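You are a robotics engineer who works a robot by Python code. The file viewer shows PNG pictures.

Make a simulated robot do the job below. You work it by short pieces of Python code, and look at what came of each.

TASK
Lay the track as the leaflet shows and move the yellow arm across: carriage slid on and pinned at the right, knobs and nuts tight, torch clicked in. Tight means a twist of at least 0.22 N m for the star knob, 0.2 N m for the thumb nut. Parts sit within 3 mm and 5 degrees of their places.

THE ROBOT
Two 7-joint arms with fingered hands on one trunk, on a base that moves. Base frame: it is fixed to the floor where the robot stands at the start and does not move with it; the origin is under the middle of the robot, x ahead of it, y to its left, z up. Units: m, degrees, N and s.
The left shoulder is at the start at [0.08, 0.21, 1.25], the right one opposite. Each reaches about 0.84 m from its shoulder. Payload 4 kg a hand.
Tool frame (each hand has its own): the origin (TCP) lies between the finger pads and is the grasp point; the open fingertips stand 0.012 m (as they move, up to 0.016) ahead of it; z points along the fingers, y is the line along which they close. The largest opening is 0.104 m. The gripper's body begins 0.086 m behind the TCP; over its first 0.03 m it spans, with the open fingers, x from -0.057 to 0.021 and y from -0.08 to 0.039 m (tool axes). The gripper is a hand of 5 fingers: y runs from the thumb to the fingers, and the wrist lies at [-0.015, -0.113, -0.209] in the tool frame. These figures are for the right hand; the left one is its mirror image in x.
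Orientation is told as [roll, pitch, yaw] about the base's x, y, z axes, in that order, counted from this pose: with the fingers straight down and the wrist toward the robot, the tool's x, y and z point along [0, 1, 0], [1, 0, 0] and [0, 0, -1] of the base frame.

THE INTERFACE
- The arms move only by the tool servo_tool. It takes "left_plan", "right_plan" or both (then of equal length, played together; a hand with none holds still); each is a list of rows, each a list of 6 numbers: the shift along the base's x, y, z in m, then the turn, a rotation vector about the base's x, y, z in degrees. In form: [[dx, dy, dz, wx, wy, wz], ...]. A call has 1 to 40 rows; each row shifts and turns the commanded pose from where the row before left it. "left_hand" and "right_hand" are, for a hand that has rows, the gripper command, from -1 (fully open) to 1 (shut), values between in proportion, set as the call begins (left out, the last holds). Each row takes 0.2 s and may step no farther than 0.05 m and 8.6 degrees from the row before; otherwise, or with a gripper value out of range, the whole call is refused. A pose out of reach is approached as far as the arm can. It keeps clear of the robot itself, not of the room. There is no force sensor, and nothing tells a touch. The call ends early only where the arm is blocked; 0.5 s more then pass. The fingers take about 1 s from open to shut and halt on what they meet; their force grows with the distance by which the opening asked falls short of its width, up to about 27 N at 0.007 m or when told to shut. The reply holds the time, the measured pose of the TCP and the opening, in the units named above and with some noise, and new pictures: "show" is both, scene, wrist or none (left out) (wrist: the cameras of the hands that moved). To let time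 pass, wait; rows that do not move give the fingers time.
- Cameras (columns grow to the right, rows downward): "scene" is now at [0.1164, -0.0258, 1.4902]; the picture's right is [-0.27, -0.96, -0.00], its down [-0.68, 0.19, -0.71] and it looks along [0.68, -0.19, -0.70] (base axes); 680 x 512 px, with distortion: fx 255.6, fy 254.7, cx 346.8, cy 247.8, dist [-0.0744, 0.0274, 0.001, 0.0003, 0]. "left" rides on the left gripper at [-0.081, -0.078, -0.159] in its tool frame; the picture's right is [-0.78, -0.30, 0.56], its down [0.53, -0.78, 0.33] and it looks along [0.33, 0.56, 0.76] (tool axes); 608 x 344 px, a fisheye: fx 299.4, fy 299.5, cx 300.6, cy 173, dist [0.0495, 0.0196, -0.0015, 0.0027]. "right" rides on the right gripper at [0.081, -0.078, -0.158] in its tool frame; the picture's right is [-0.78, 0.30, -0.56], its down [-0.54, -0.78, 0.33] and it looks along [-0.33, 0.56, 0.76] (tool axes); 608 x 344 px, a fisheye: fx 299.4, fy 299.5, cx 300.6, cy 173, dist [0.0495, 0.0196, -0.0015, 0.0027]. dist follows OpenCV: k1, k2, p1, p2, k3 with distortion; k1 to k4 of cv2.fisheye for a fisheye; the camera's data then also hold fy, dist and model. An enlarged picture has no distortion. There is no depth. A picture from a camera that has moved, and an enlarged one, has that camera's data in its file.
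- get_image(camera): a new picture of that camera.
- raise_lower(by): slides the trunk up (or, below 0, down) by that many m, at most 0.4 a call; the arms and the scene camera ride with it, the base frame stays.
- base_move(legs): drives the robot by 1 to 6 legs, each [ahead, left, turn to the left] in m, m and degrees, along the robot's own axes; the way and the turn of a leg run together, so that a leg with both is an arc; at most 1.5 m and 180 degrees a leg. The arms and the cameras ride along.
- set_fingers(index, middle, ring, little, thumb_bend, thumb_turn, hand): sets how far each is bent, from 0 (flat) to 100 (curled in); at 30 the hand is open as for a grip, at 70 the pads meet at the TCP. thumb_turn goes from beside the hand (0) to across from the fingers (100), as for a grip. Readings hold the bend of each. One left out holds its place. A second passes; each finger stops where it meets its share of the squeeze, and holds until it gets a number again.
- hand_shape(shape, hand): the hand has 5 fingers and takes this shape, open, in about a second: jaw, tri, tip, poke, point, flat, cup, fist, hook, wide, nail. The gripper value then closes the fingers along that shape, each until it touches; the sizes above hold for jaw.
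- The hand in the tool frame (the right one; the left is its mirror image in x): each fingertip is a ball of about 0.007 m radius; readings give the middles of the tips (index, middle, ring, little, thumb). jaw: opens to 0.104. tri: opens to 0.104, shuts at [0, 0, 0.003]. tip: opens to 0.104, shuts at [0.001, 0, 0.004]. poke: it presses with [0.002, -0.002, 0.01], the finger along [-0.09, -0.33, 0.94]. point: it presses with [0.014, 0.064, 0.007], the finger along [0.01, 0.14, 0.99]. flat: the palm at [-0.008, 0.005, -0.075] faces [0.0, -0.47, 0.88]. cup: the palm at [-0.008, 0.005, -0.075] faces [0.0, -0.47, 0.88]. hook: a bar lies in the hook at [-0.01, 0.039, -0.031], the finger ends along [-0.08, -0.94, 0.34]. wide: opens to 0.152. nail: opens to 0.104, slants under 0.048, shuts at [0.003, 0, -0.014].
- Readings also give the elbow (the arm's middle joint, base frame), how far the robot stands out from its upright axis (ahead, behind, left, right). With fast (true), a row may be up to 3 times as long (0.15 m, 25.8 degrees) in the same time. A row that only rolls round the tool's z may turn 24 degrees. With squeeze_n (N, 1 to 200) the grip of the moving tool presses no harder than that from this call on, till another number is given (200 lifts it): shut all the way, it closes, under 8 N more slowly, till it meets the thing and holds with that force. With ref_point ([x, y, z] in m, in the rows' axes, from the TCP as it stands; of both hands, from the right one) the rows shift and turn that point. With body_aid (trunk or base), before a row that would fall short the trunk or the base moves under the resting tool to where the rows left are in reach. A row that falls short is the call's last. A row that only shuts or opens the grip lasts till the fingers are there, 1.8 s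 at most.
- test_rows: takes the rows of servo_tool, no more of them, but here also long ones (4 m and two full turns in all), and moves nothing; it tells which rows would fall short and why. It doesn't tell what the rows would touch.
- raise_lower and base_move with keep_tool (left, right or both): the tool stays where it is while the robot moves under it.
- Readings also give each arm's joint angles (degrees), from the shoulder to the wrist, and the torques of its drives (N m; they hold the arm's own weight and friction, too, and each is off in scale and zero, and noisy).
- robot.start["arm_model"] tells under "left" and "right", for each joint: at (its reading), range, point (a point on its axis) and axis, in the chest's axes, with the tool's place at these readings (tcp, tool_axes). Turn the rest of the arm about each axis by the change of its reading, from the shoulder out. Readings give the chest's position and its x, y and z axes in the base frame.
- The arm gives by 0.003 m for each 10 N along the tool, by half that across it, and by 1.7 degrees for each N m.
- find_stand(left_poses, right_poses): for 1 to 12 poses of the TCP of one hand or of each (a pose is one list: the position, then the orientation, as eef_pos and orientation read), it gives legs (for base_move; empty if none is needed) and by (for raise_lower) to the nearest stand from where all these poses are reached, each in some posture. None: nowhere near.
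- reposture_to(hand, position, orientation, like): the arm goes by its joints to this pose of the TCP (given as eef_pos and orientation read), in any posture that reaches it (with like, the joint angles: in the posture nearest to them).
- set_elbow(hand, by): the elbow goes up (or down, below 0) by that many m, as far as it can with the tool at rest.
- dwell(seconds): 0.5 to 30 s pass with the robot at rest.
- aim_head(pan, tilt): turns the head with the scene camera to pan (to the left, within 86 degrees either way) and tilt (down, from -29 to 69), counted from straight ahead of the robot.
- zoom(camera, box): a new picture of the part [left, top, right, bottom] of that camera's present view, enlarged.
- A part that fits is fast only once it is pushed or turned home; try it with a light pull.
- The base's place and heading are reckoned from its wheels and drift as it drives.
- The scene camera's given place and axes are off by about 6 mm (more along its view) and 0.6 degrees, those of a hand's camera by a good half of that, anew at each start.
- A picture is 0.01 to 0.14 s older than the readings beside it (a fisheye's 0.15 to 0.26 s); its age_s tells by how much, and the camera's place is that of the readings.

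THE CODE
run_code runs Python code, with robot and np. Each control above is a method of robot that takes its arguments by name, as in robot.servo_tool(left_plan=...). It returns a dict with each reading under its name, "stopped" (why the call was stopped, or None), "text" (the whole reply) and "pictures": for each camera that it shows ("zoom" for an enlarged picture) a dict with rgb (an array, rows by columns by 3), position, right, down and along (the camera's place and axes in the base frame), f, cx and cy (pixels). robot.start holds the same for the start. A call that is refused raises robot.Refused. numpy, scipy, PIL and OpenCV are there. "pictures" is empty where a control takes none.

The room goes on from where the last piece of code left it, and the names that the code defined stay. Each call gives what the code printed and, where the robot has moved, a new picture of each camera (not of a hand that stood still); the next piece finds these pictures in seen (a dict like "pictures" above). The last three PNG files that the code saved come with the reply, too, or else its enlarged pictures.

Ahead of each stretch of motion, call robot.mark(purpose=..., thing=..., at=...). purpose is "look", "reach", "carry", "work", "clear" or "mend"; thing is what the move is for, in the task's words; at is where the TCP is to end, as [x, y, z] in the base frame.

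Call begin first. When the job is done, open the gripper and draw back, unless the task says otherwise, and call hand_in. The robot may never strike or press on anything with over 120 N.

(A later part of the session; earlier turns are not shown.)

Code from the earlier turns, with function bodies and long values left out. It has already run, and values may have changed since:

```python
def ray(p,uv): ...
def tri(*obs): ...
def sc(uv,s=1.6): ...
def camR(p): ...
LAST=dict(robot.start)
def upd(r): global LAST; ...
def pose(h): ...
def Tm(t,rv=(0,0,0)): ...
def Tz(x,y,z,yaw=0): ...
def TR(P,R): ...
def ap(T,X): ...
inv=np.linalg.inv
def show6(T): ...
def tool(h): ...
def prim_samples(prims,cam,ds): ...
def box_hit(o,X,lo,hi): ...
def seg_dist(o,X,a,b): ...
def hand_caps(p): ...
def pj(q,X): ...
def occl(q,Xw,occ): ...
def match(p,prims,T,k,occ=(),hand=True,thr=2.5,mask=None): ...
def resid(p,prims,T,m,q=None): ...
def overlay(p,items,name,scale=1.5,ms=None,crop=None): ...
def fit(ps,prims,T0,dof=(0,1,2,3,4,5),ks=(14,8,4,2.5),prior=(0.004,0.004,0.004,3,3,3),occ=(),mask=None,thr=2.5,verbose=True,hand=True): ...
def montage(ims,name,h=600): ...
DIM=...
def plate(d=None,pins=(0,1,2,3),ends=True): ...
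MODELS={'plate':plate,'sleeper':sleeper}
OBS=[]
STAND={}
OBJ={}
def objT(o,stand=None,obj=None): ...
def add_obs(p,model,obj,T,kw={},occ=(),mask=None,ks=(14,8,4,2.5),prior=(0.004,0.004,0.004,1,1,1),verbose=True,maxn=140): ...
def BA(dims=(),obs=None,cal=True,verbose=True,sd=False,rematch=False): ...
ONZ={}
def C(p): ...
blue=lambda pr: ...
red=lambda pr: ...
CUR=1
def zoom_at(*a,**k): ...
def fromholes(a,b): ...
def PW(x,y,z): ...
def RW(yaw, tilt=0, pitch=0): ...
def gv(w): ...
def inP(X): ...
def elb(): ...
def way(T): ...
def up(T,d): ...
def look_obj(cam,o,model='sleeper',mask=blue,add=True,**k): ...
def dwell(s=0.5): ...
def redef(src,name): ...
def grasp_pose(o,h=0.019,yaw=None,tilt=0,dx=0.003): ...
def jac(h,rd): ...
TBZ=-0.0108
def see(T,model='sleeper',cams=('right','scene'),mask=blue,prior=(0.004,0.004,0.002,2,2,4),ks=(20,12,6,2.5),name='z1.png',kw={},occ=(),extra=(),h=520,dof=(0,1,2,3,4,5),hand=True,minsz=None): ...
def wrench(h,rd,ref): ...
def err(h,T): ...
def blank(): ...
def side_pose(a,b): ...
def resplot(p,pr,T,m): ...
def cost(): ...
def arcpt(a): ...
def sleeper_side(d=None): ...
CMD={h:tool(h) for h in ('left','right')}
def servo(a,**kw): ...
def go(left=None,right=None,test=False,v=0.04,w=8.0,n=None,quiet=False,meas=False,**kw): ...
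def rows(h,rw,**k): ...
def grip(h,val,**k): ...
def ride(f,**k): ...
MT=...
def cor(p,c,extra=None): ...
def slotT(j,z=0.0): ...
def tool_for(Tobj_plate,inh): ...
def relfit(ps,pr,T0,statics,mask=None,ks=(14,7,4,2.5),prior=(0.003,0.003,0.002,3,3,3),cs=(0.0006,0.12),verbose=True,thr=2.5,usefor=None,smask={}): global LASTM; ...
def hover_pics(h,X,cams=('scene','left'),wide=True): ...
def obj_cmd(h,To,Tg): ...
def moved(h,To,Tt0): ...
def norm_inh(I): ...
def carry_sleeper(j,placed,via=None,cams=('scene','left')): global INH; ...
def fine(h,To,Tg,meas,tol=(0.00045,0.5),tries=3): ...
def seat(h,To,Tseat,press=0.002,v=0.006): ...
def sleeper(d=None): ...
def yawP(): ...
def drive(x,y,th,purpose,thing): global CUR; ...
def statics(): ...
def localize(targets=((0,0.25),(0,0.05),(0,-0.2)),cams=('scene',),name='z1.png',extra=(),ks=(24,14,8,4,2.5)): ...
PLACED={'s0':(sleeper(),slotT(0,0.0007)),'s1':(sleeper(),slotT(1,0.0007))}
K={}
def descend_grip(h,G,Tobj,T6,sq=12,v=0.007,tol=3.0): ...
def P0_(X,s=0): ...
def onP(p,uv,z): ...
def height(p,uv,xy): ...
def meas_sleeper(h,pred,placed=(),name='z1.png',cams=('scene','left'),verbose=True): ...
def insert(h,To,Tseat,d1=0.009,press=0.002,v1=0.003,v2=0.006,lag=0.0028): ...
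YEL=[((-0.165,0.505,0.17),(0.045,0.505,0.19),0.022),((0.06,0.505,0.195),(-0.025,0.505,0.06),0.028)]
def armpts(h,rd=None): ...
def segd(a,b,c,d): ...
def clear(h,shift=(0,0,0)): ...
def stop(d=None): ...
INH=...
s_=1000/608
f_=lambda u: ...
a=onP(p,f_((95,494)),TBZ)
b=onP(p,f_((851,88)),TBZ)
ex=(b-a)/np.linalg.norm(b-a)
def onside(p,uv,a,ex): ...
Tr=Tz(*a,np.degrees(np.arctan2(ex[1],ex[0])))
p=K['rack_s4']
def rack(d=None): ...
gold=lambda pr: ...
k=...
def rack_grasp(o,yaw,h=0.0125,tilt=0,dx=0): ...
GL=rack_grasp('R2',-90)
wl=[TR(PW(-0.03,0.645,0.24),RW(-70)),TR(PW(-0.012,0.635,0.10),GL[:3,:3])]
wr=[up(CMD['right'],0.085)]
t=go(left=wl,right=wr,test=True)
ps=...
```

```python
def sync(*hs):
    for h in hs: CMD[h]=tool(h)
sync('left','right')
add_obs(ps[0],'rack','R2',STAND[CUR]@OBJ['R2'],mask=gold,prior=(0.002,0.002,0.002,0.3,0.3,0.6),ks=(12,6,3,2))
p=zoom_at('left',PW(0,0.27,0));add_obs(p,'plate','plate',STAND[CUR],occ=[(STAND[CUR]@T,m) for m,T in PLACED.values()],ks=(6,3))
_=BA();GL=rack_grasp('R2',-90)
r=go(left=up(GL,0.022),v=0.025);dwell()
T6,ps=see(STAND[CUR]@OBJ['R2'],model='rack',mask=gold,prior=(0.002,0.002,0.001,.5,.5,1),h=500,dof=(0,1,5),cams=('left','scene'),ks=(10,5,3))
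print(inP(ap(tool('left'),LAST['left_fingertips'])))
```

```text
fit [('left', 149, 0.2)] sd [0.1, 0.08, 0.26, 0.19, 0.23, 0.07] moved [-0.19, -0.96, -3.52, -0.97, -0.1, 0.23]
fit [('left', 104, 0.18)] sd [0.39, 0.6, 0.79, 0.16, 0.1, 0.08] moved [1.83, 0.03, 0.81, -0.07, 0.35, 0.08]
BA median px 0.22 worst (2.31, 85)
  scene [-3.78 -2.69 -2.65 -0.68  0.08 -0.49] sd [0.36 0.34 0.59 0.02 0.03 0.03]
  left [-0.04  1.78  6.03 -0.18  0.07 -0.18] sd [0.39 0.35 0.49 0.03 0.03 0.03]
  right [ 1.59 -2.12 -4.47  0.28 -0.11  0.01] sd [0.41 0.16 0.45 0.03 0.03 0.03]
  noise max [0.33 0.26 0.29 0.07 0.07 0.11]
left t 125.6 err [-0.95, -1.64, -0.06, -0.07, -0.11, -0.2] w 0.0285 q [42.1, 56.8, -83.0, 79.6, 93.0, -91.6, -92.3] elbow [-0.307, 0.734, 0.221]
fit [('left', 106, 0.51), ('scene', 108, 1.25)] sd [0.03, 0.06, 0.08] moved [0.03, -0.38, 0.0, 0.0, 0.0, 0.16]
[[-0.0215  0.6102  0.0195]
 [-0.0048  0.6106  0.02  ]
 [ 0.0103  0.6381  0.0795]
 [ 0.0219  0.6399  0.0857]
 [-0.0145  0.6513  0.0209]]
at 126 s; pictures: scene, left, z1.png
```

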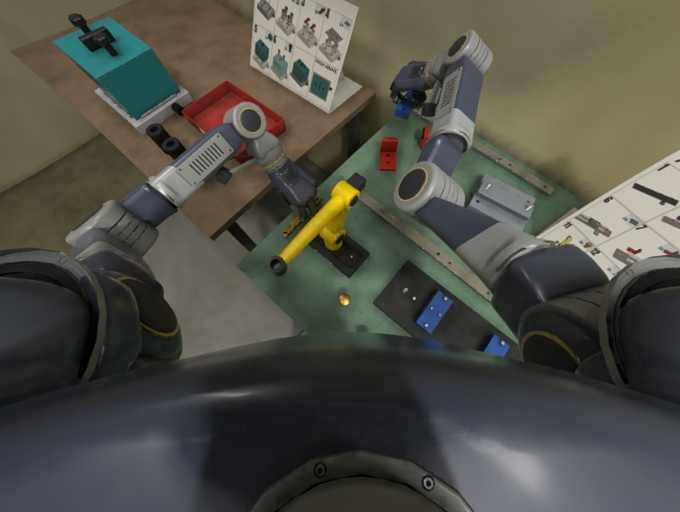

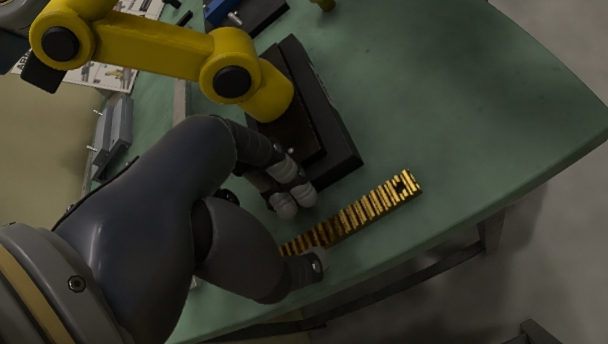

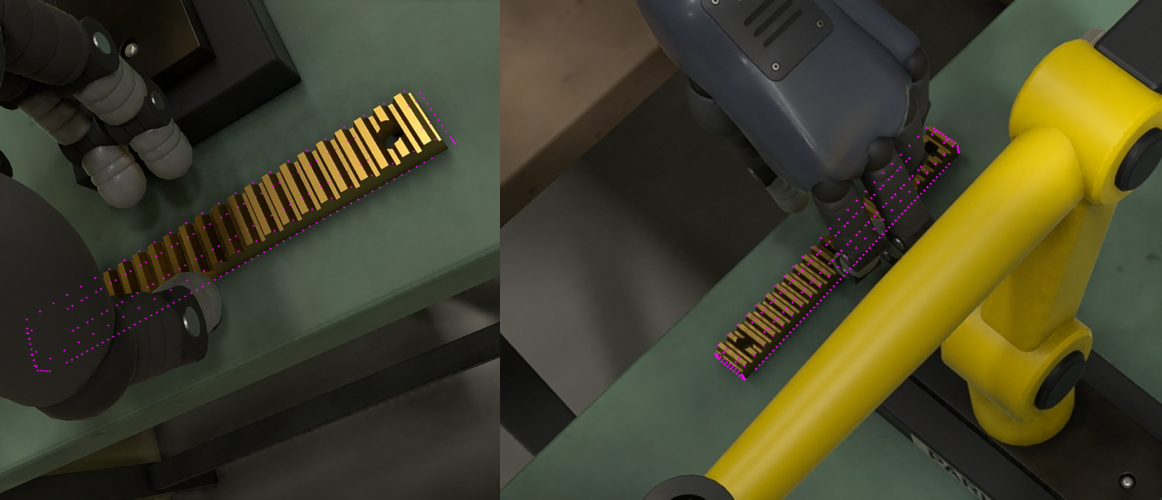

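```python
p=ps[0];T0=STAND[CUR]@OBJ['R2']
for dz in (0,-0.002,-0.004):
    Tq=T0@Tz(0.0,0,0,0);o=C(p)['position'];d=Tq[:3,3]-o;Tq[:3,3]=o+d*(1+dz/d[2])
    Tq=Tq@Tz(0.001,0,0,0)
    T=fit([p],rack(),Tq,mask=gold,prior=(0.003,0.003,0.003,.3,.3,1),ks=(8,5,3,2));print(show6(inv(T0)@T))
p2=zoom_at('left',PW(-0.06,0.62,0))
T=fit([p,p2],rack(),T,mask=gold,prior=(0.003,0.003,0.003,.3,.3,1),ks=(6,3,2));print(show6(inv(T0)@T))
print(show6(inv(tool('left'))@TR(p['position'],camR(p))),show6(MT['left']))
montage([overlay(q,[(rack(),T)],None) for q in (p,p2)],'z1.png',700)
```

```text
fit [('left', 101, 0.41)] sd [0.11, 0.12, 0.24, 0.24, 0.22, 0.1] moved [-0.07, -1.44, -3.82, -0.77, -0.03, 0.59]
[0.93, -1.44, -3.82, -0.77, -0.03, 0.59]
fit [('left', 117, 0.07)] sd [0.05, 0.06, 0.11, 0.2, 0.16, 0.08] moved [0.27, 0.32, 1.72, 0.22, 0.2, 0.17]
[2.11, -0.49, -0.28, 0.22, 0.2, 0.17]
fit [('left', 117, 0.07)] sd [0.05, 0.06, 0.11, 0.2, 0.16, 0.08] moved [-0.57, 1.12, 3.72, 0.21, 0.2, 0.17]
[2.11, -0.49, -0.28, 0.21, 0.2, 0.17]
fit [('left', 117, 0.22), ('left', 98, 0.1)] sd [0.03, 0.04, 0.06, 0.11, 0.1, 0.05] moved [-0.03, 0.1, 0.04, 0.2, 0.05, -0.03]
[2.08, -0.39, -0.24, 0.41, 0.25, 0.13]
[-80.75, -79.9, -158.14, 23.66, -33.91, -159.13] [-81.0, -78.0, -159.0, 23.7, -33.87, -159.11]
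at 126 s; pictures: z1.png
```

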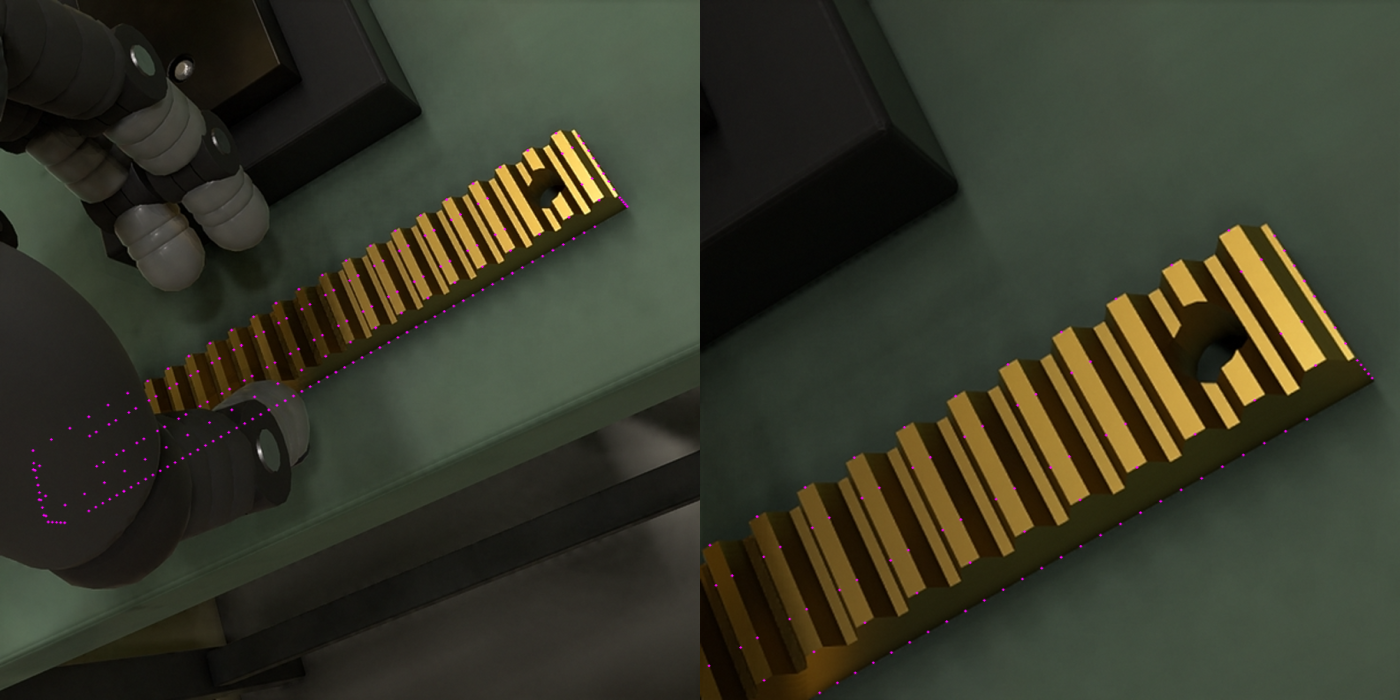

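```python
def drop_bad(th=1.0):
    bad=[i for i,o in enumerate(OBS) if np.median(abs(resid(o['p'],MODELS[o['model']](**o['kw']),objT(o),o['m'])))>th]
    print('drop',[(i,OBS[i]['obj'],OBS[i]['p']['cam'],OBS[i]['p']['t']) for i in bad])
    for i in bad[::-1]: del OBS[i]
OBS[:]=[o for o in OBS if not (o['model']=='rack' and o['p']['t']>123)]
drop_bad()
for q in (p,p2): add_obs(q,'rack','R2',T,mask=gold,prior=(0.001,0.001,0.001,0.3,0.3,0.6),ks=(3,2),verbose=False)
T6=T0@Tz(*(inv(T0)@T)[:2,3],0,0.13)
ok=descend_grip('left',up(GL,-0.0003),T0,T6,sq=8,v=0.006,tol=2.5)
def rackfit(ps,T0,prior=(0.002,0.002,0.002,2,2,2),offs=(-0.002,0,0.002),ks=(10,6,3,2),occ=()):
    best=None
    for dx in offs:
        T=fit(ps,rack(),T0@Tz(dx,0,0),mask=gold,prior=prior,ks=ks,verbose=False,occ=occ)
        sc_=sum(np.exp(-0.5*(resid(p,rack(),T,match(p,rack(),T,2,occ,mask=gold))/0.4)**2).sum() for p in ps)
        if best is None or sc_>best[0]: best=(sc_,T)
    print('rack score',round(best[0],1),'moved',show6(inv(T0)@best[1]));return best[1]
def rack_pics(h,T): 
    s=1 if (inv(tool(h))@T)[0,0]*(1 if h=='right' else -1)>0 else -1
    return [zoom_at(h,ap(T,[[s*0.075,0,0],[s*0.035,0,0.01]])),zoom_at(h,ap(T,[[s*0.04,0,0],[-s*0.02,0,0.01]]))]
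if ok:
    ps=rack_pics('left',T6);T7=rackfit(ps,T6);INL=inv(tool('left'))@T7;print('in hand',show6(INL))
    montage([overlay(q,[(rack(),T7)],None) for q in ps],'z1.png',500)
```

```text
drop [(85, 'R2', 'left', 110.1)]
down err [-0.61, -1.66, 8.04, -1.25, -0.75, -0.12] [-3.5  0.1 20.2]
at 127 s; pictures: scene, left
```

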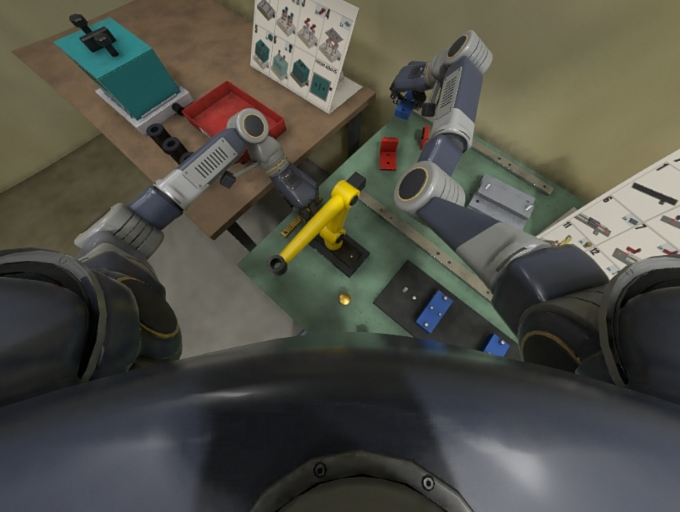

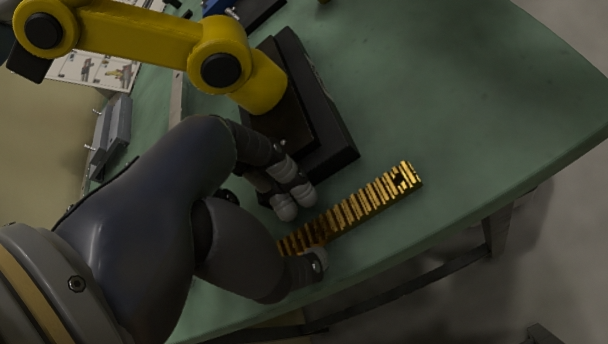

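```python
print(LAST['left_fingertips'],inP(ap(tool('left'),LAST['left_fingertips'])))
ps=[zoom_at('left',PW(-0.03,0.625,0),minsz=1.6),zoom_at('scene',PW(-0.02,0.625,0))]
montage([overlay(q,[(rack(),T6)],None) for q in ps],'z1.png',750)
```

```text
[[-0.0081, 0.0201, 0.0045], [0.0078, 0.0191, 0.0031], [0.0247, -0.0068, -0.0554], [0.0363, -0.0082, -0.0616], [0.0002, -0.0208, 0.0032]] [[-0.0186  0.6082  0.0052]
 [-0.0027  0.6098  0.0068]
 [ 0.0125  0.6375  0.0649]
 [ 0.0239  0.6395  0.0712]
 [-0.0118  0.6494  0.0057]]
at 127 s; pictures: z1.png
```

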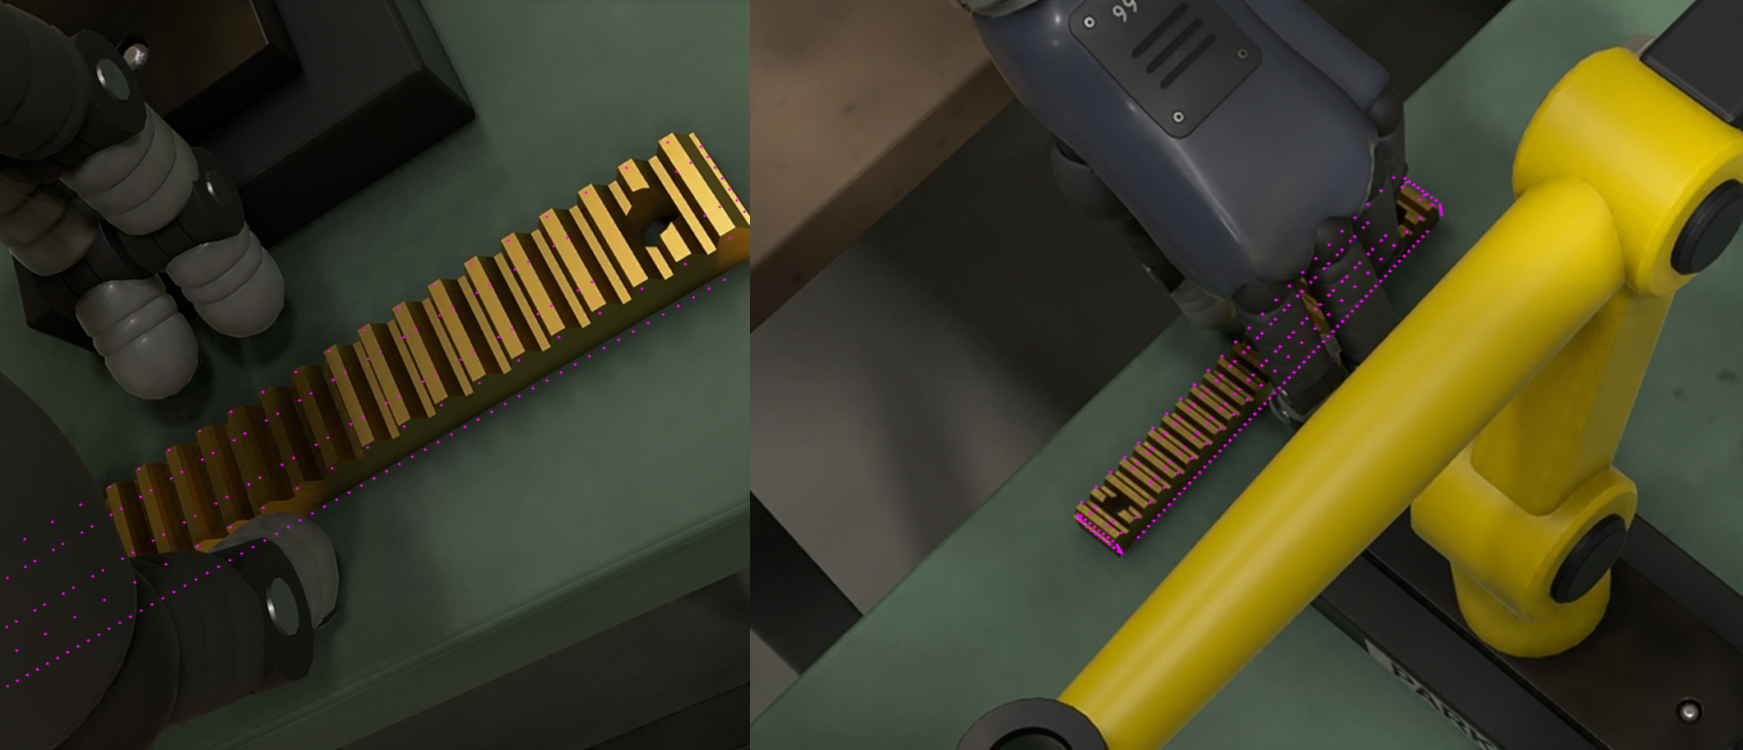

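```python
GL2=T6@inv(T0)@GL;GL2[:3,3]+=STAND[CUR][:3,:3]@[0,0.0105,0]
robot.mark(purpose='mend',thing='rack',at=list(GL2[:3,3]))
Ty=STAND[CUR][:3,:3]
a=GL2.copy();a[:3,3]+=Ty@[0,-0.008,0.0075];b=GL2.copy();b[:3,3]+=Ty@[0,-0.003,0.005]
r=go(left=[a,b,GL2],v=0.004);dwell();print(err('left',GL2),LAST['left_fingertips'])
print(inP(ap(tool('left'),LAST['left_fingertips'])))
ps=[zoom_at('left',PW(-0.03,0.635,0),minsz=1.6),zoom_at('scene',PW(-0.02,0.625,0))]
montage([overlay(q,[(rack(),T6)],None) for q in ps],'z1.png',500)
```

```text
left t 129.2 err [-1.3, -0.46, -0.35, 0.04, -0.31, -0.13] w 0.0291 q [41.5, 55.1, -83.0, 75.2, 91.4, -90.6, -96.3] elbow [-0.304, 0.729, 0.211]
[-1.49 -0.53 -0.35  0.14 -0.3   0.07] [[-0.0094, 0.0213, 0.0035], [0.0074, 0.021, 0.0039], [0.0247, -0.0068, -0.0554], [0.0363, -0.0082, -0.0616], [0.0002, -0.0208, 0.0032]]
[[-0.0207  0.6186 -0.0023]
 [-0.0039  0.6196 -0.0026]
 [ 0.012   0.6479  0.0568]
 [ 0.0235  0.6497  0.0631]
 [-0.0127  0.6611 -0.0019]]
at 130 s; pictures: scene, left, z1.png
```

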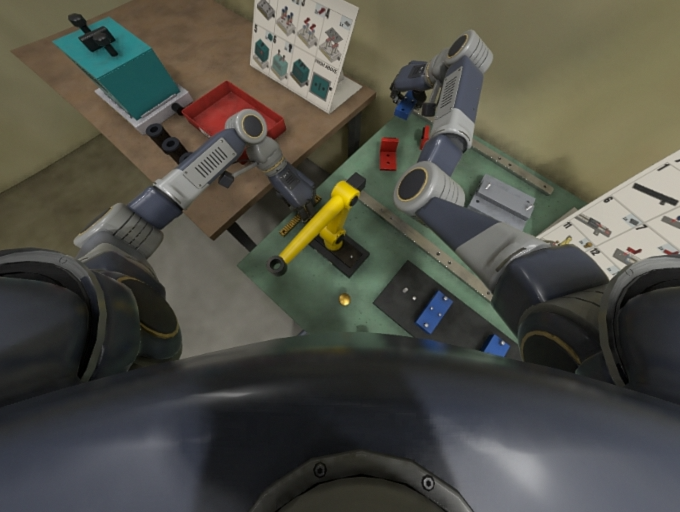

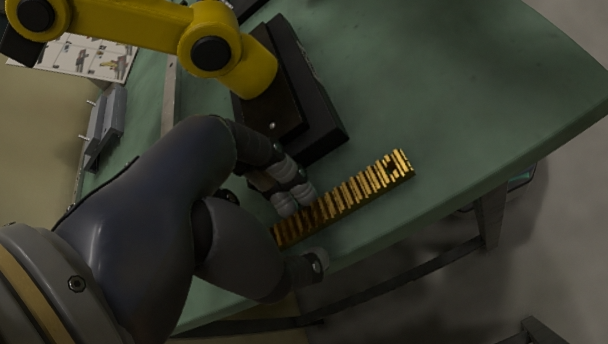

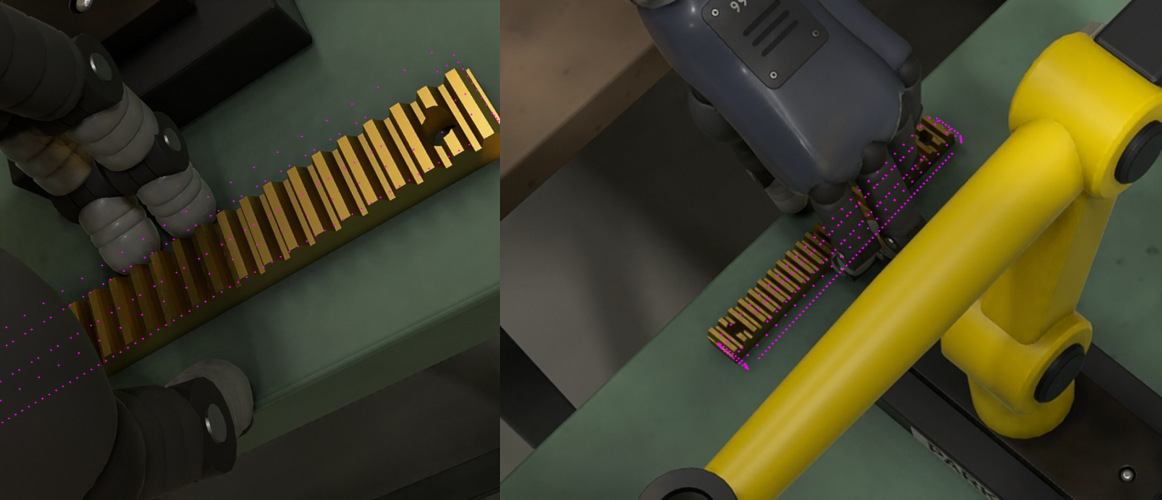

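```python
robot.mark(purpose='reach',thing='rack',at=list(GL2[:3,3]))
r=rows('left',[[0,0,-0.0008]],left_hand=1,squeeze_n=8);grip('left',1);dwell()
def rackfit(ps,T0,prior=(0.002,0.002,0.002,2,2,2),offs=(-0.002,0,0.002),ks=(10,6,3,2),occ=()):
    best=None
    for dx in offs:
        T=fit(ps,rack(),T0@Tz(dx,0,0),mask=gold,prior=prior,ks=ks,verbose=False,occ=occ)
        sc_=sum(np.exp(-0.5*(resid(p,rack(),T,match(p,rack(),T,2,occ,mask=gold))/0.4)**2).sum() for p in ps)
        if best is None or sc_>best[0]: best=(sc_,T)
    print('rack score',round(best[0],1),'moved',show6(inv(T0)@best[1]));return best[1]
Tg=T6@Tz(0,0.0095,0)
ps=rack_pics('left',Tg)+[zoom_at('scene',Tg[:3,3])];T7=rackfit(ps,Tg,ks=(20,10,6,3,2));INL=inv(tool('left'))@T7;print('in hand',show6(INL))
montage([overlay(q,[(rack(),T7)],None) for q in ps],'z1.png',480)
```

```text
grip 0.0173 [63.0, 63.0, 98.0, 100.0, 65.0, 100.0] [[-9.7, 15.6, 2.1], [8.5, 17.2, 3.1], [24.0, -7.3, -59.4], [35.6, -8.4, -66.0], [-0.2, -11.5, 1.8]]
rack score 171.7 moved [-1.46, -1.2, -0.5, 1.01, 0.01, -0.2]
in hand [0.12, 2.84, 12.45, -179.15, -0.28, 0.28]
at 132 s; pictures: scene, left, z1.png
```

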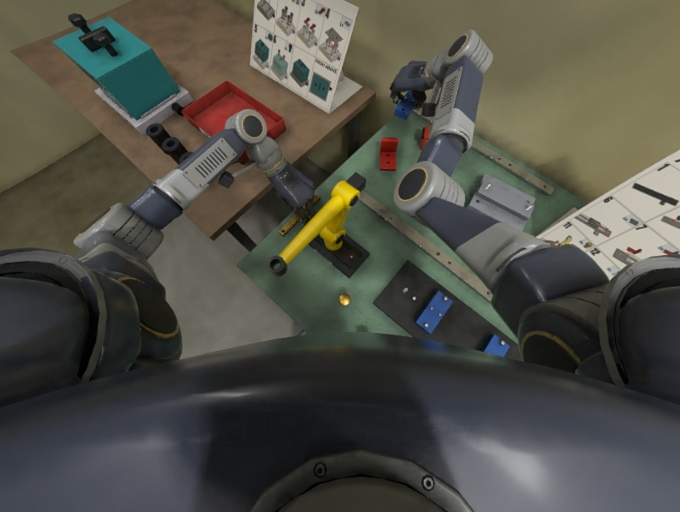

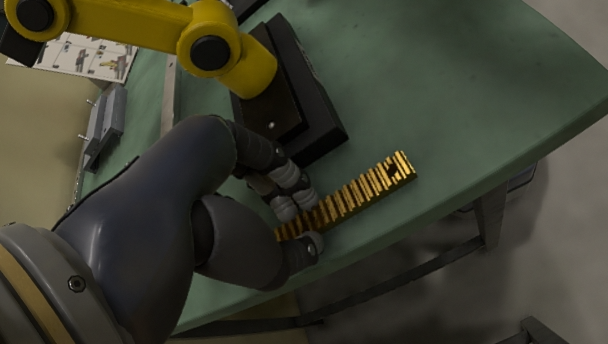

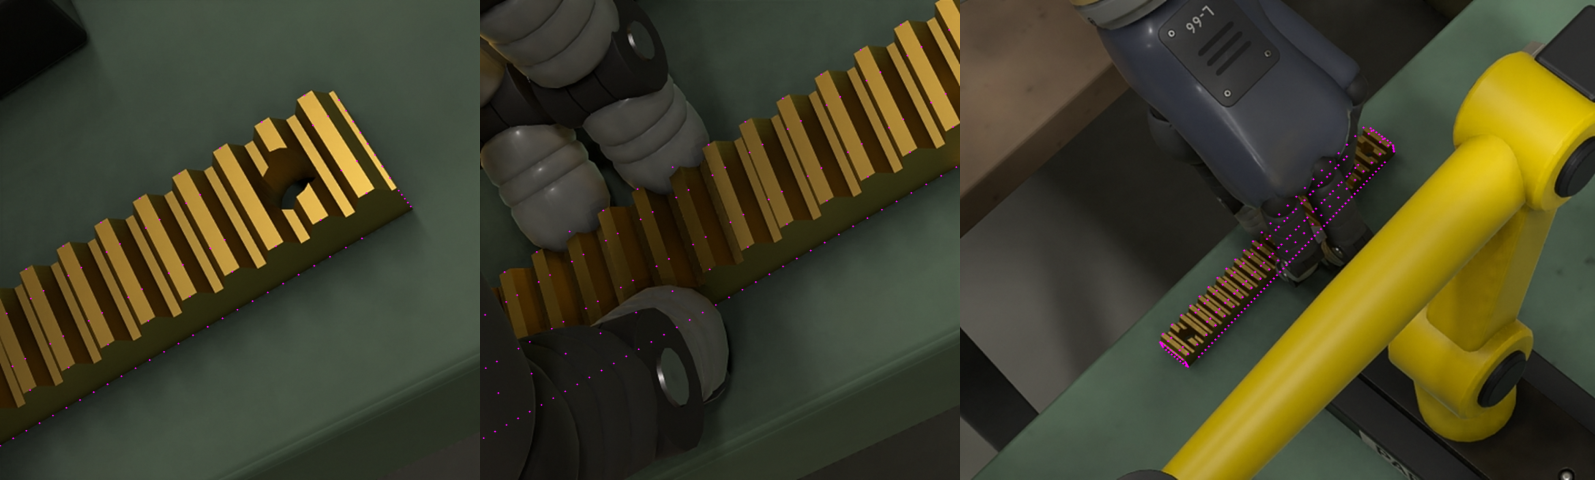

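```python
ref=LAST
r=rows('left',[[0,0,0],[0,0,-0.002],[0,0,-0.002]],left_hand=1,squeeze_n=2);print(err('left',CMD['left']),wrench('left',r,ref)[0],r['left_fingertips'])
grip('left',1,squeeze_n=14);dwell()
ps=rack_pics('left',T7);T7=rackfit(ps,T7,ks=(14,8,4,2));INL=inv(tool('left'))@T7;print('in hand',show6(INL),err('left',CMD['left']))
print('tips in rack frame',(ap(inv(INL),LAST['left_fingertips'])*1000).round(1)[[0,1,4]].tolist())
montage([overlay(q,[(rack(),T7)],None) for q in ps],'z1.png',400)
```

```text
[-2.13  0.42  4.35  0.04 -0.31  0.07] [-2.5083 -1.7151 11.5629] [[-0.0086, 0.0163, 0.0043], [0.0085, 0.0172, 0.0031], [0.0245, -0.0063, -0.0605], [0.0361, -0.0066, -0.0677], [-0.0002, -0.0122, 0.003]]
grip 0.0168 [64.0, 64.0, 100.0, 100.0, 65.0, 100.0] [[-9.1, 16.3, 2.7], [7.9, 16.4, 3.3], [25.0, -6.4, -63.0], [35.6, -5.9, -67.6], [0.3, -10.1, 1.4]]
rack score 130.7 moved [0.64, -0.64, 0.09, -0.17, 0.34, -0.76]
in hand [-0.21, 2.86, 11.89, -178.92, -0.54, 1.03] [-1.05  0.04  3.75 -0.26 -0.22  0.07]
tips in rack frame [[-8.6, -11.5, 8.8], [8.3, -13.2, 8.9], [0.2, 13.2, 10.2]]
at 134 s; pictures: scene, z1.png
```

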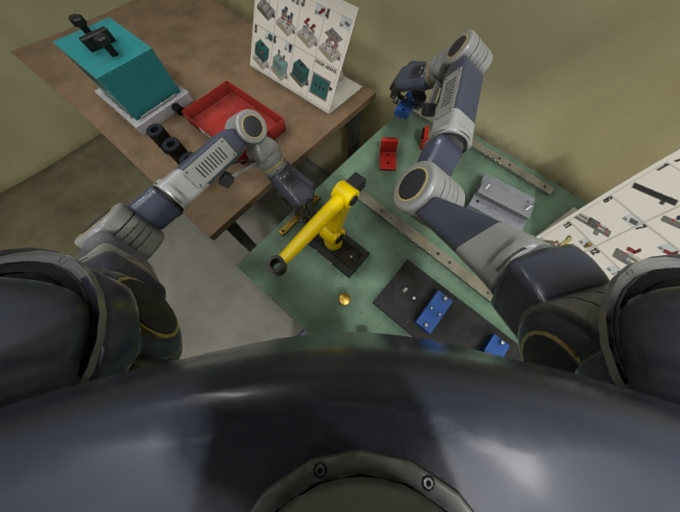

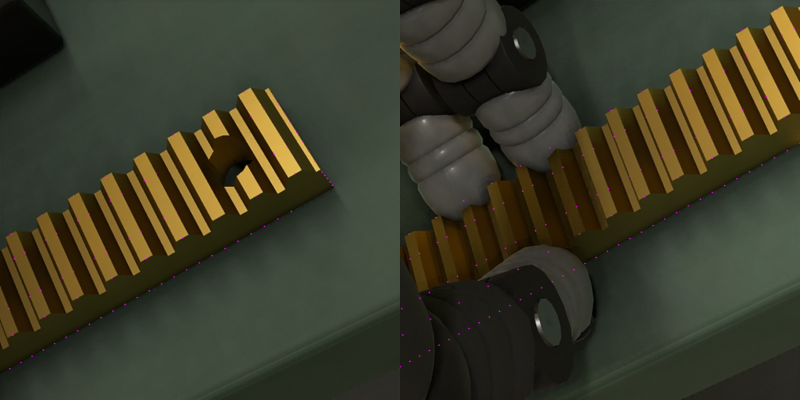

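```python
robot.mark(purpose='carry',thing='rack',at=list(PW(0,0.15,0.034)))
r=rows('left',[[0,0,0.004],[0,0.0,0.006],[0,0,0.008],[0,0,0.008]]);dwell();print(LAST['left_width'],LAST['left_fingertips'])
Tg=tool('left')@INL;ps=rack_pics('left',Tg)+[zoom_at('scene',Tg[:3,3])];T7=rackfit(ps,Tg,ks=(20,10,6,3,2),prior=(0.002,0.002,0.002,5,3,2));INL=inv(tool('left'))@T7;print('in hand',show6(INL))
montage([overlay(q,[(rack(),T7)],None) for q in ps],'z1.png',400)
```

```text
0.0166 [[-0.0094, 0.0142, 0.0038], [0.0086, 0.017, 0.003], [0.0252, -0.0035, -0.0653], [0.0365, -0.0056, -0.0703], [-0.0008, -0.0098, 0.0023]]
rack score 159.1 moved [0.59, 0.22, -0.3, 1.03, 0.34, -1.28]
in hand [0.38, 2.65, 12.19, -177.9, -0.9, 2.3]
at 136 s; pictures: scene, left, z1.png
```

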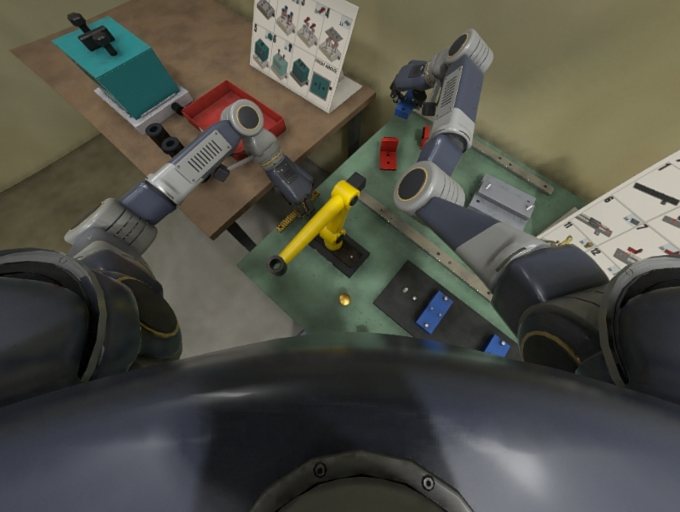

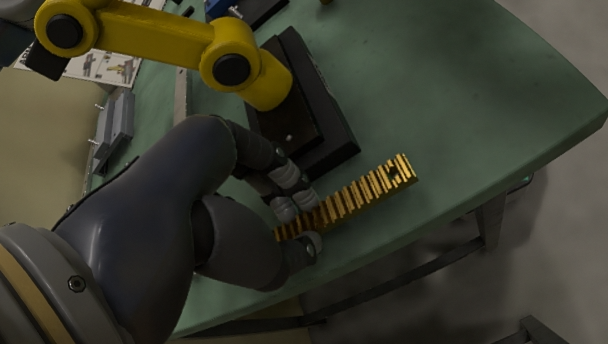

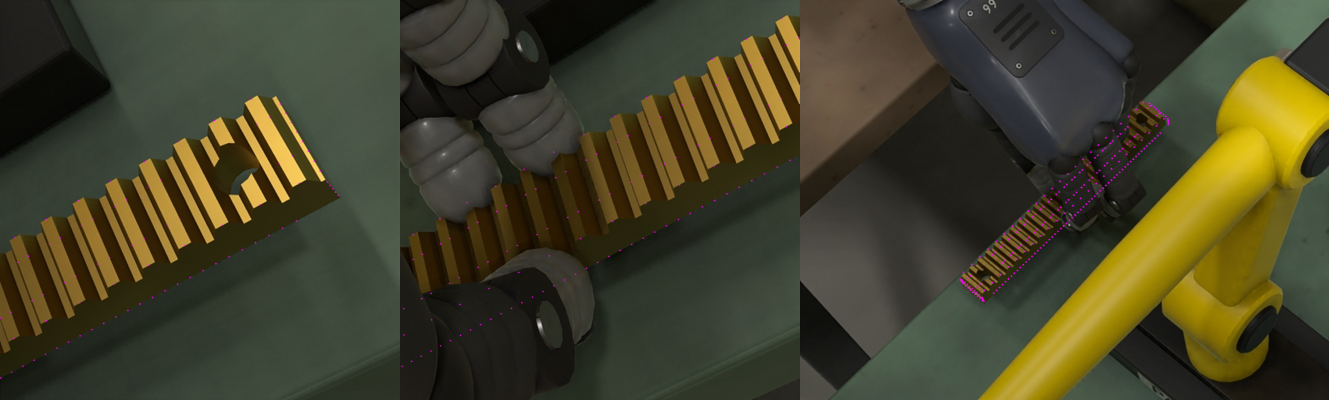

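```python
dwell(2.0);print(LAST['left_width'],LAST['left_fingertips'])
Tg=tool('left')@INL;ps=rack_pics('left',Tg)+[zoom_at('scene',Tg[:3,3])];T7=rackfit(ps,Tg,ks=(10,6,3,2),offs=(0,),prior=(0.002,0.002,0.002,5,3,2));print('in hand',show6(inv(tool('left'))@T7));blank()
```

```text
0.0166 [[-0.0094, 0.0142, 0.0038], [0.0086, 0.017, 0.003], [0.0252, -0.0035, -0.0653], [0.0365, -0.0056, -0.0703], [-0.0008, -0.0098, 0.0023]]
rack score 154.7 moved [-0.63, 0.08, 0.17, -0.61, -0.2, 1.58]
in hand [-0.24, 2.56, 12.0, -178.49, -0.65, 0.73]
at 138 s; pictures: scene, z0.png
```

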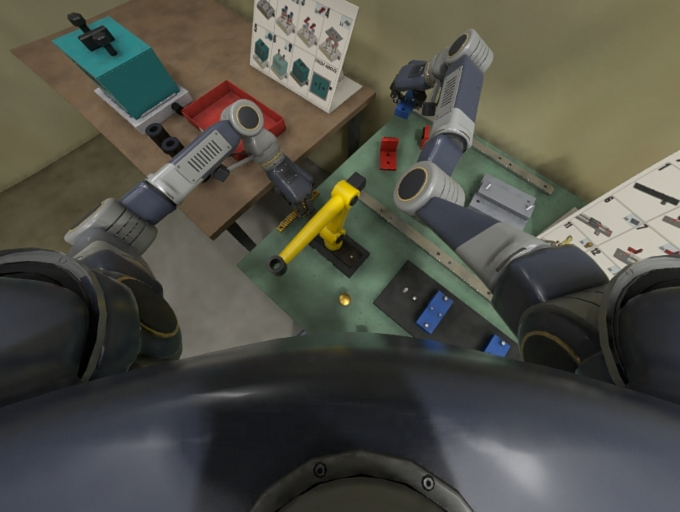

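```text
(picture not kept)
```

```python
INL=inv(tool('left'))@T7
robot.mark(purpose='carry',thing='blue sleeper',at=list(PW(0.245,0.42,0.19)))
ride(robot.raise_lower,by=0.10);sync('left','right')
wl=[up(CMD['left'],0.16)];wr=[TR(PW(0.245,0.42,0.19),RW(105,25))]
t=go(left=wl,right=wr,test=True)
if 'every row' in t['text']:
    r=go(left=wl,right=wr,v=0.03);print(clear('left'),clear('right'),inP(LAST['left_eef_pos']))
blank()
```

```text
stopped None base [0.556, -0.1832, 21.2] chest z 1.349
8 rows: every row is in reach
left 
left t 143.4 err [1.48, 0.92, 1.2, 0.0, 0.0, 0.0] w 0.0147 q [39.9, 74.1, -70.7, 84.9, 109.5, -102.2, -78.5] elbow [-0.288, 0.77, 0.397]
right t 143.4 err [0.08, -1.73, -0.51, 0.37, -0.12, 0.04] w 0.0329 q [-35.9, 22.6, 58.8, 112.9, 18.5, -100.6, -91.1] elbow [-0.04, 0.268, 0.207]
{'upper': np.float64(0.248), 'fore': np.float64(0.289), 'hand': np.float64(0.139), 'cam': np.float64(0.286), 'tips': np.float64(0.086)} {'upper': np.float64(0.156), 'fore': np.float64(0.159), 'hand': np.float64(0.102), 'cam': np.float64(0.177), 'tips': np.float64(0.097)} [-0.0103  0.6417  0.2828]
at 143 s; pictures: scene, right, left, z0.png
```

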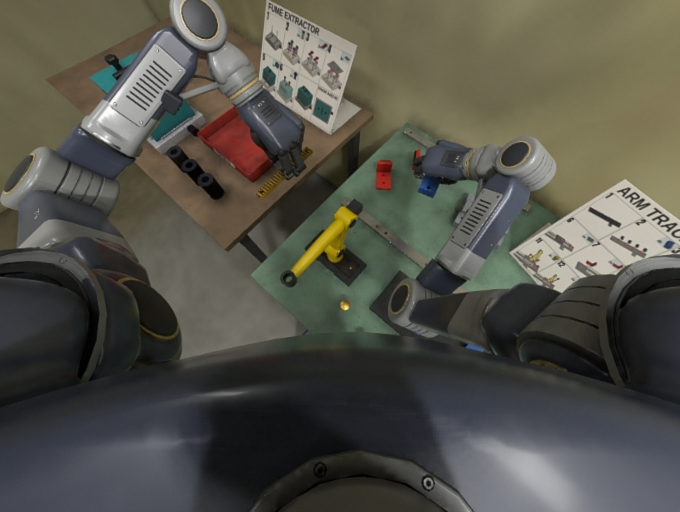

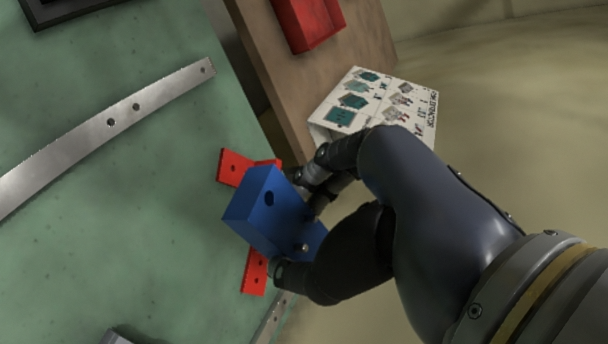

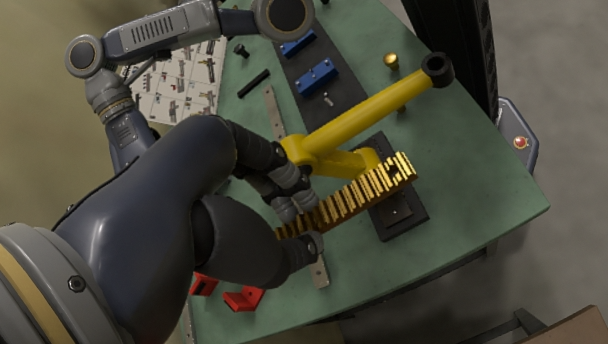

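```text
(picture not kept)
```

```python
drive(-0.44,-0.03,0,'carry','blue sleeper');elb();print(inP(LAST['left_eef_pos']),inP(LAST['right_eef_pos']),LAST['left_width'])
ps=localize(targets=((0,0.28),(0,0.05),(0,-0.15)),cams=('scene',),extra=[zoom_at('left',PW(0,-0.1,0),minsz=2)])
```

```text
stopped None base [0.2703, -0.4162, -18.5] chest z 1.35
elbows (plate frame) [-0.155  0.374  0.396] [-0.281 -0.167  0.208]
[-0.0219  0.0972  0.2819] [ 0.0352 -0.2367  0.1891] 0.014
fit [('scene', 273, 0.13), ('scene', 408, 0.16), ('scene', 377, 0.12), ('left', 91, 1.07)] sd [0.02, 0.03, 0.01] moved [0.88, -3.12, 0.0, 0.0, 0.0, -0.13]
fit [('scene', 273, 0.16), ('scene', 408, 0.15), ('scene', 382, 0.13), ('left', 91, 1.11)] sd [0.04, 0.03, 0.08, 0.01, 0.02, 0.01] moved [-0.04, -0.01, 0.08, 0.01, -0.01, 0.0]
base in plate frame [-0.4419 -0.0366] 0.3651752456881958
at 147 s; pictures: scene, right, left, z1.png
```

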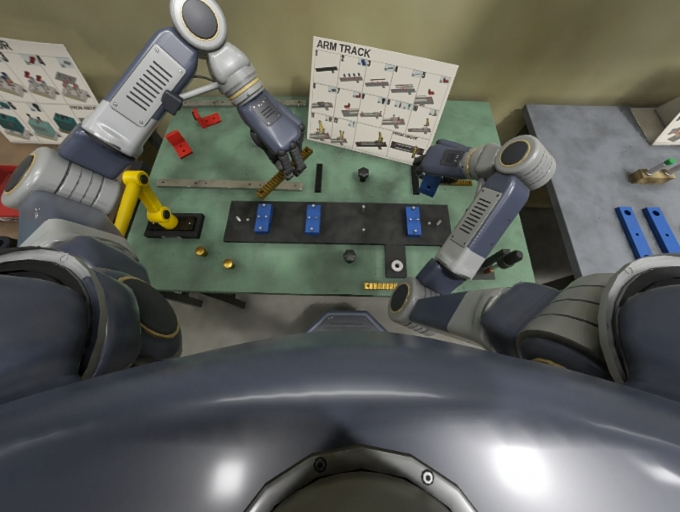

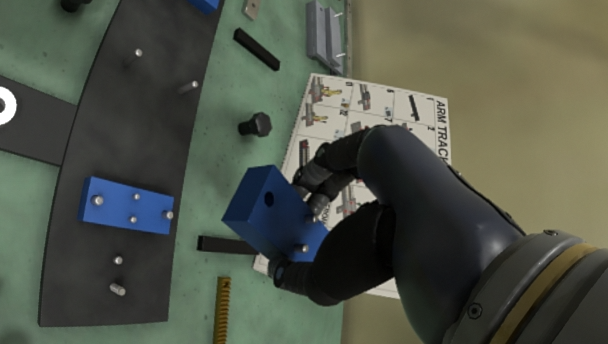

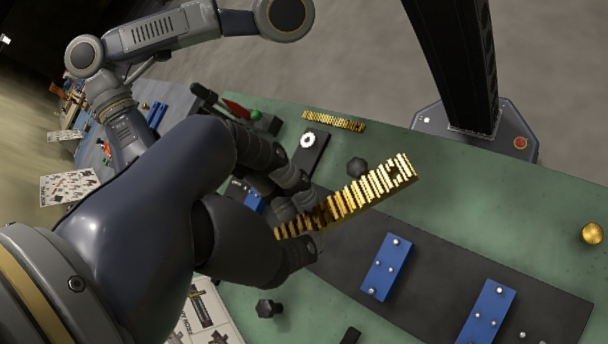

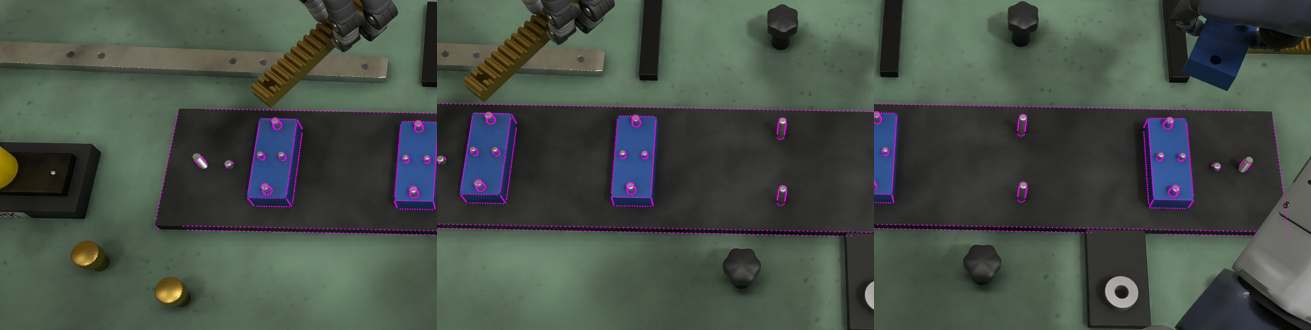

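```python
Tg=tool('left')@INL;ps=rack_pics('left',Tg)+[zoom_at('scene',Tg[:3,3])];T7=rackfit(ps,Tg,ks=(16,10,6,3,2),prior=(0.002,0.002,0.002,5,3,2));INL=inv(tool('left'))@T7;print('in hand',show6(INL),LAST['left_fingertips'])
K['holder_s']=zoom_at('scene',PW(-0.148,-0.37,0.06));K['knob_s']=zoom_at('scene',PW(-0.116,-0.036,0));K['knob_l']=zoom_at('left',PW(-0.116,-0.036,0.01));K['holder_l']=zoom_at('left',PW(-0.148,-0.37,0.06))
K['rack3_r']=zoom_at('right',PW(0.14,-0.38,0),minsz=1.3);K['rack3_s']=zoom_at('scene',PW(0.14,-0.4,0))
sync('left','right')
def rackT(j,z=0.0): return Tz(0,(1-j)*0.15,0.0225+z,90)
print(show6(inv(STAND[CUR])@tool_for(rackT(0,0.04),INL)))
TL=tool_for(rackT(0,0.04),INL);Tt=tool_for(slotT(2,0.040),INH)
wl=[TR(PW(-0.01,0.14,0.19),RW(-60)),TL];wr=[TR(PW(0.015,-0.12,0.11),RW(82,25)),up(Tt,0.015),Tt]
t=go(left=wl,right=wr,test=True)
montage([K['holder_s']['rgb'],K['holder_l']['rgb']],'z1.png',600)
```

```text
rack score 144.8 moved [0.17, 0.22, 0.4, -1.4, -1.38, -0.35]
in hand [-0.07, 2.35, 11.6, -179.89, 0.72, 1.11] [[-0.0091, 0.0161, 0.004], [0.0086, 0.017, 0.003], [0.0252, -0.0035, -0.0653], [0.0365, -0.0056, -0.0703], [0.0001, -0.0098, 0.0026]]
[-2.38, 150.17, 74.1, 179.91, 0.72, 91.11]
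18 rows: every row is in reach
left
at 147 s; pictures: scene, z1.png
```

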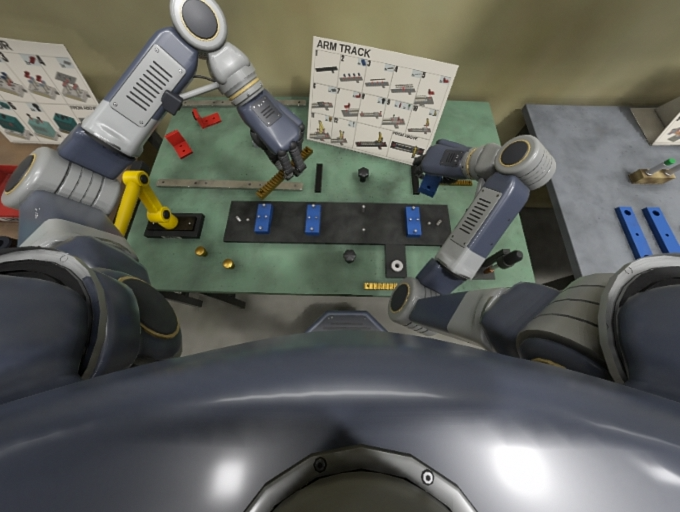

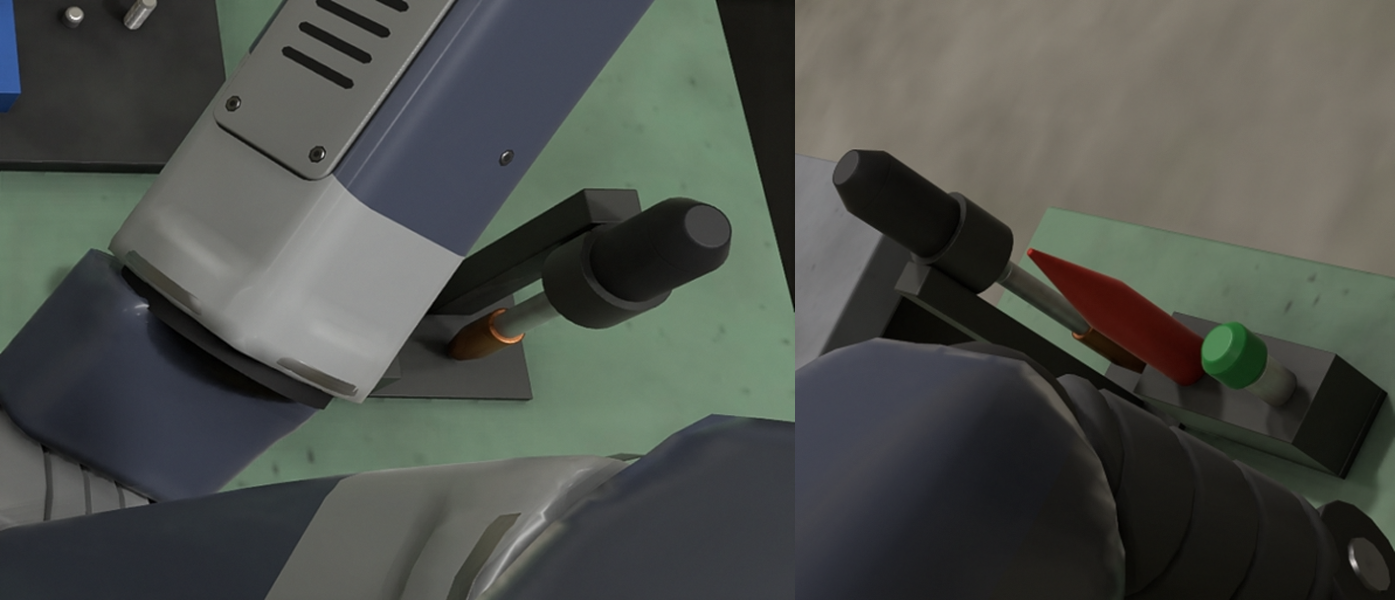

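```python
print('torch top',inP(tri((C(K['holder_s']),(708*513/600,227*513/600)),(C(K['holder_l']),((847-795)*608/600,167*608/600)))[0]))
YEL+=[((-0.148,-0.434,0.0),(-0.148,-0.434,0.17),0.016),((-0.148,-0.363,0),(-0.148,-0.363,0.105),0.01)]
robot.mark(purpose='carry',thing='blue sleeper',at=list(tool_for(slotT(2),INH)[:3,3]))
r=go(left=wl,right=wr,v=0.03,right_hand=1);dwell();print(clear('left'),clear('right'))
To,ps=meas_sleeper('right',inv(STAND[CUR])@tool('right')@INH,cams=('scene',))
```

```text
torch top [-0.1498 -0.4317  0.1557]
left t 152.1 err [-2.02, -1.46, 0.23, 0.23, 0.3, -0.24] w 0.016 q [87.0, 23.8, -108.9, 108.5, 5.4, -66.9, 30.2] elbow [-0.375, 0.302, 0.219]
right t 152.1 err [-1.37, 0.18, -0.0, -0.05, -0.3, -0.16] w 0.033 q [-57.4, 3.9, 49.0, 96.4, 31.5, -72.4, -92.5] elbow [-0.366, -0.229, 0.189]
{'upper': np.float64(0.215), 'fore': np.float64(0.209), 'hand': np.float64(0.272), 'cam': np.float64(0.389), 'tips': np.float64(0.268)} {'upper': np.float64(0.198), 'fore': np.float64(0.141), 'hand': np.float64(0.178), 'cam': np.float64(0.18), 'tips': np.float64(0.25)}
rel [('r', 0, 127, 0.6), ('r', 1, 13, 0.79), ('r', 0, 102, 0.24), ('r', 1, 161, 0.24), ('r', 2, 38, 0.77), ('r', 3, 214, 0.26), ('r', 0, 52, 0.26), ('r', 1, 77, 0.3), ('s', 0, 58, 0.32), ('s', 1, 195, 0.24), ('s', 3, 137, 0.54), ('s', 4, 36, 0.82), ('s', 1, 180, 0.19), ('s', 2, 87, 0.85), ('s', 3, 173, 0.58)]
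  pose [0.54, -76.04, 39.18, 0.42, 0.6, 179.64] sd [0.12, 0.11, 0.18, 0.12, 0.12, 0.09] {'right': [0.84, 1.02, -0.0, -0.14, -0.08, -0.06], 'scene': [-0.32, -0.13, -0.49, 0.0, 0.01, -0.0]}
at 153 s; pictures: scene, right, left, z1.png
```

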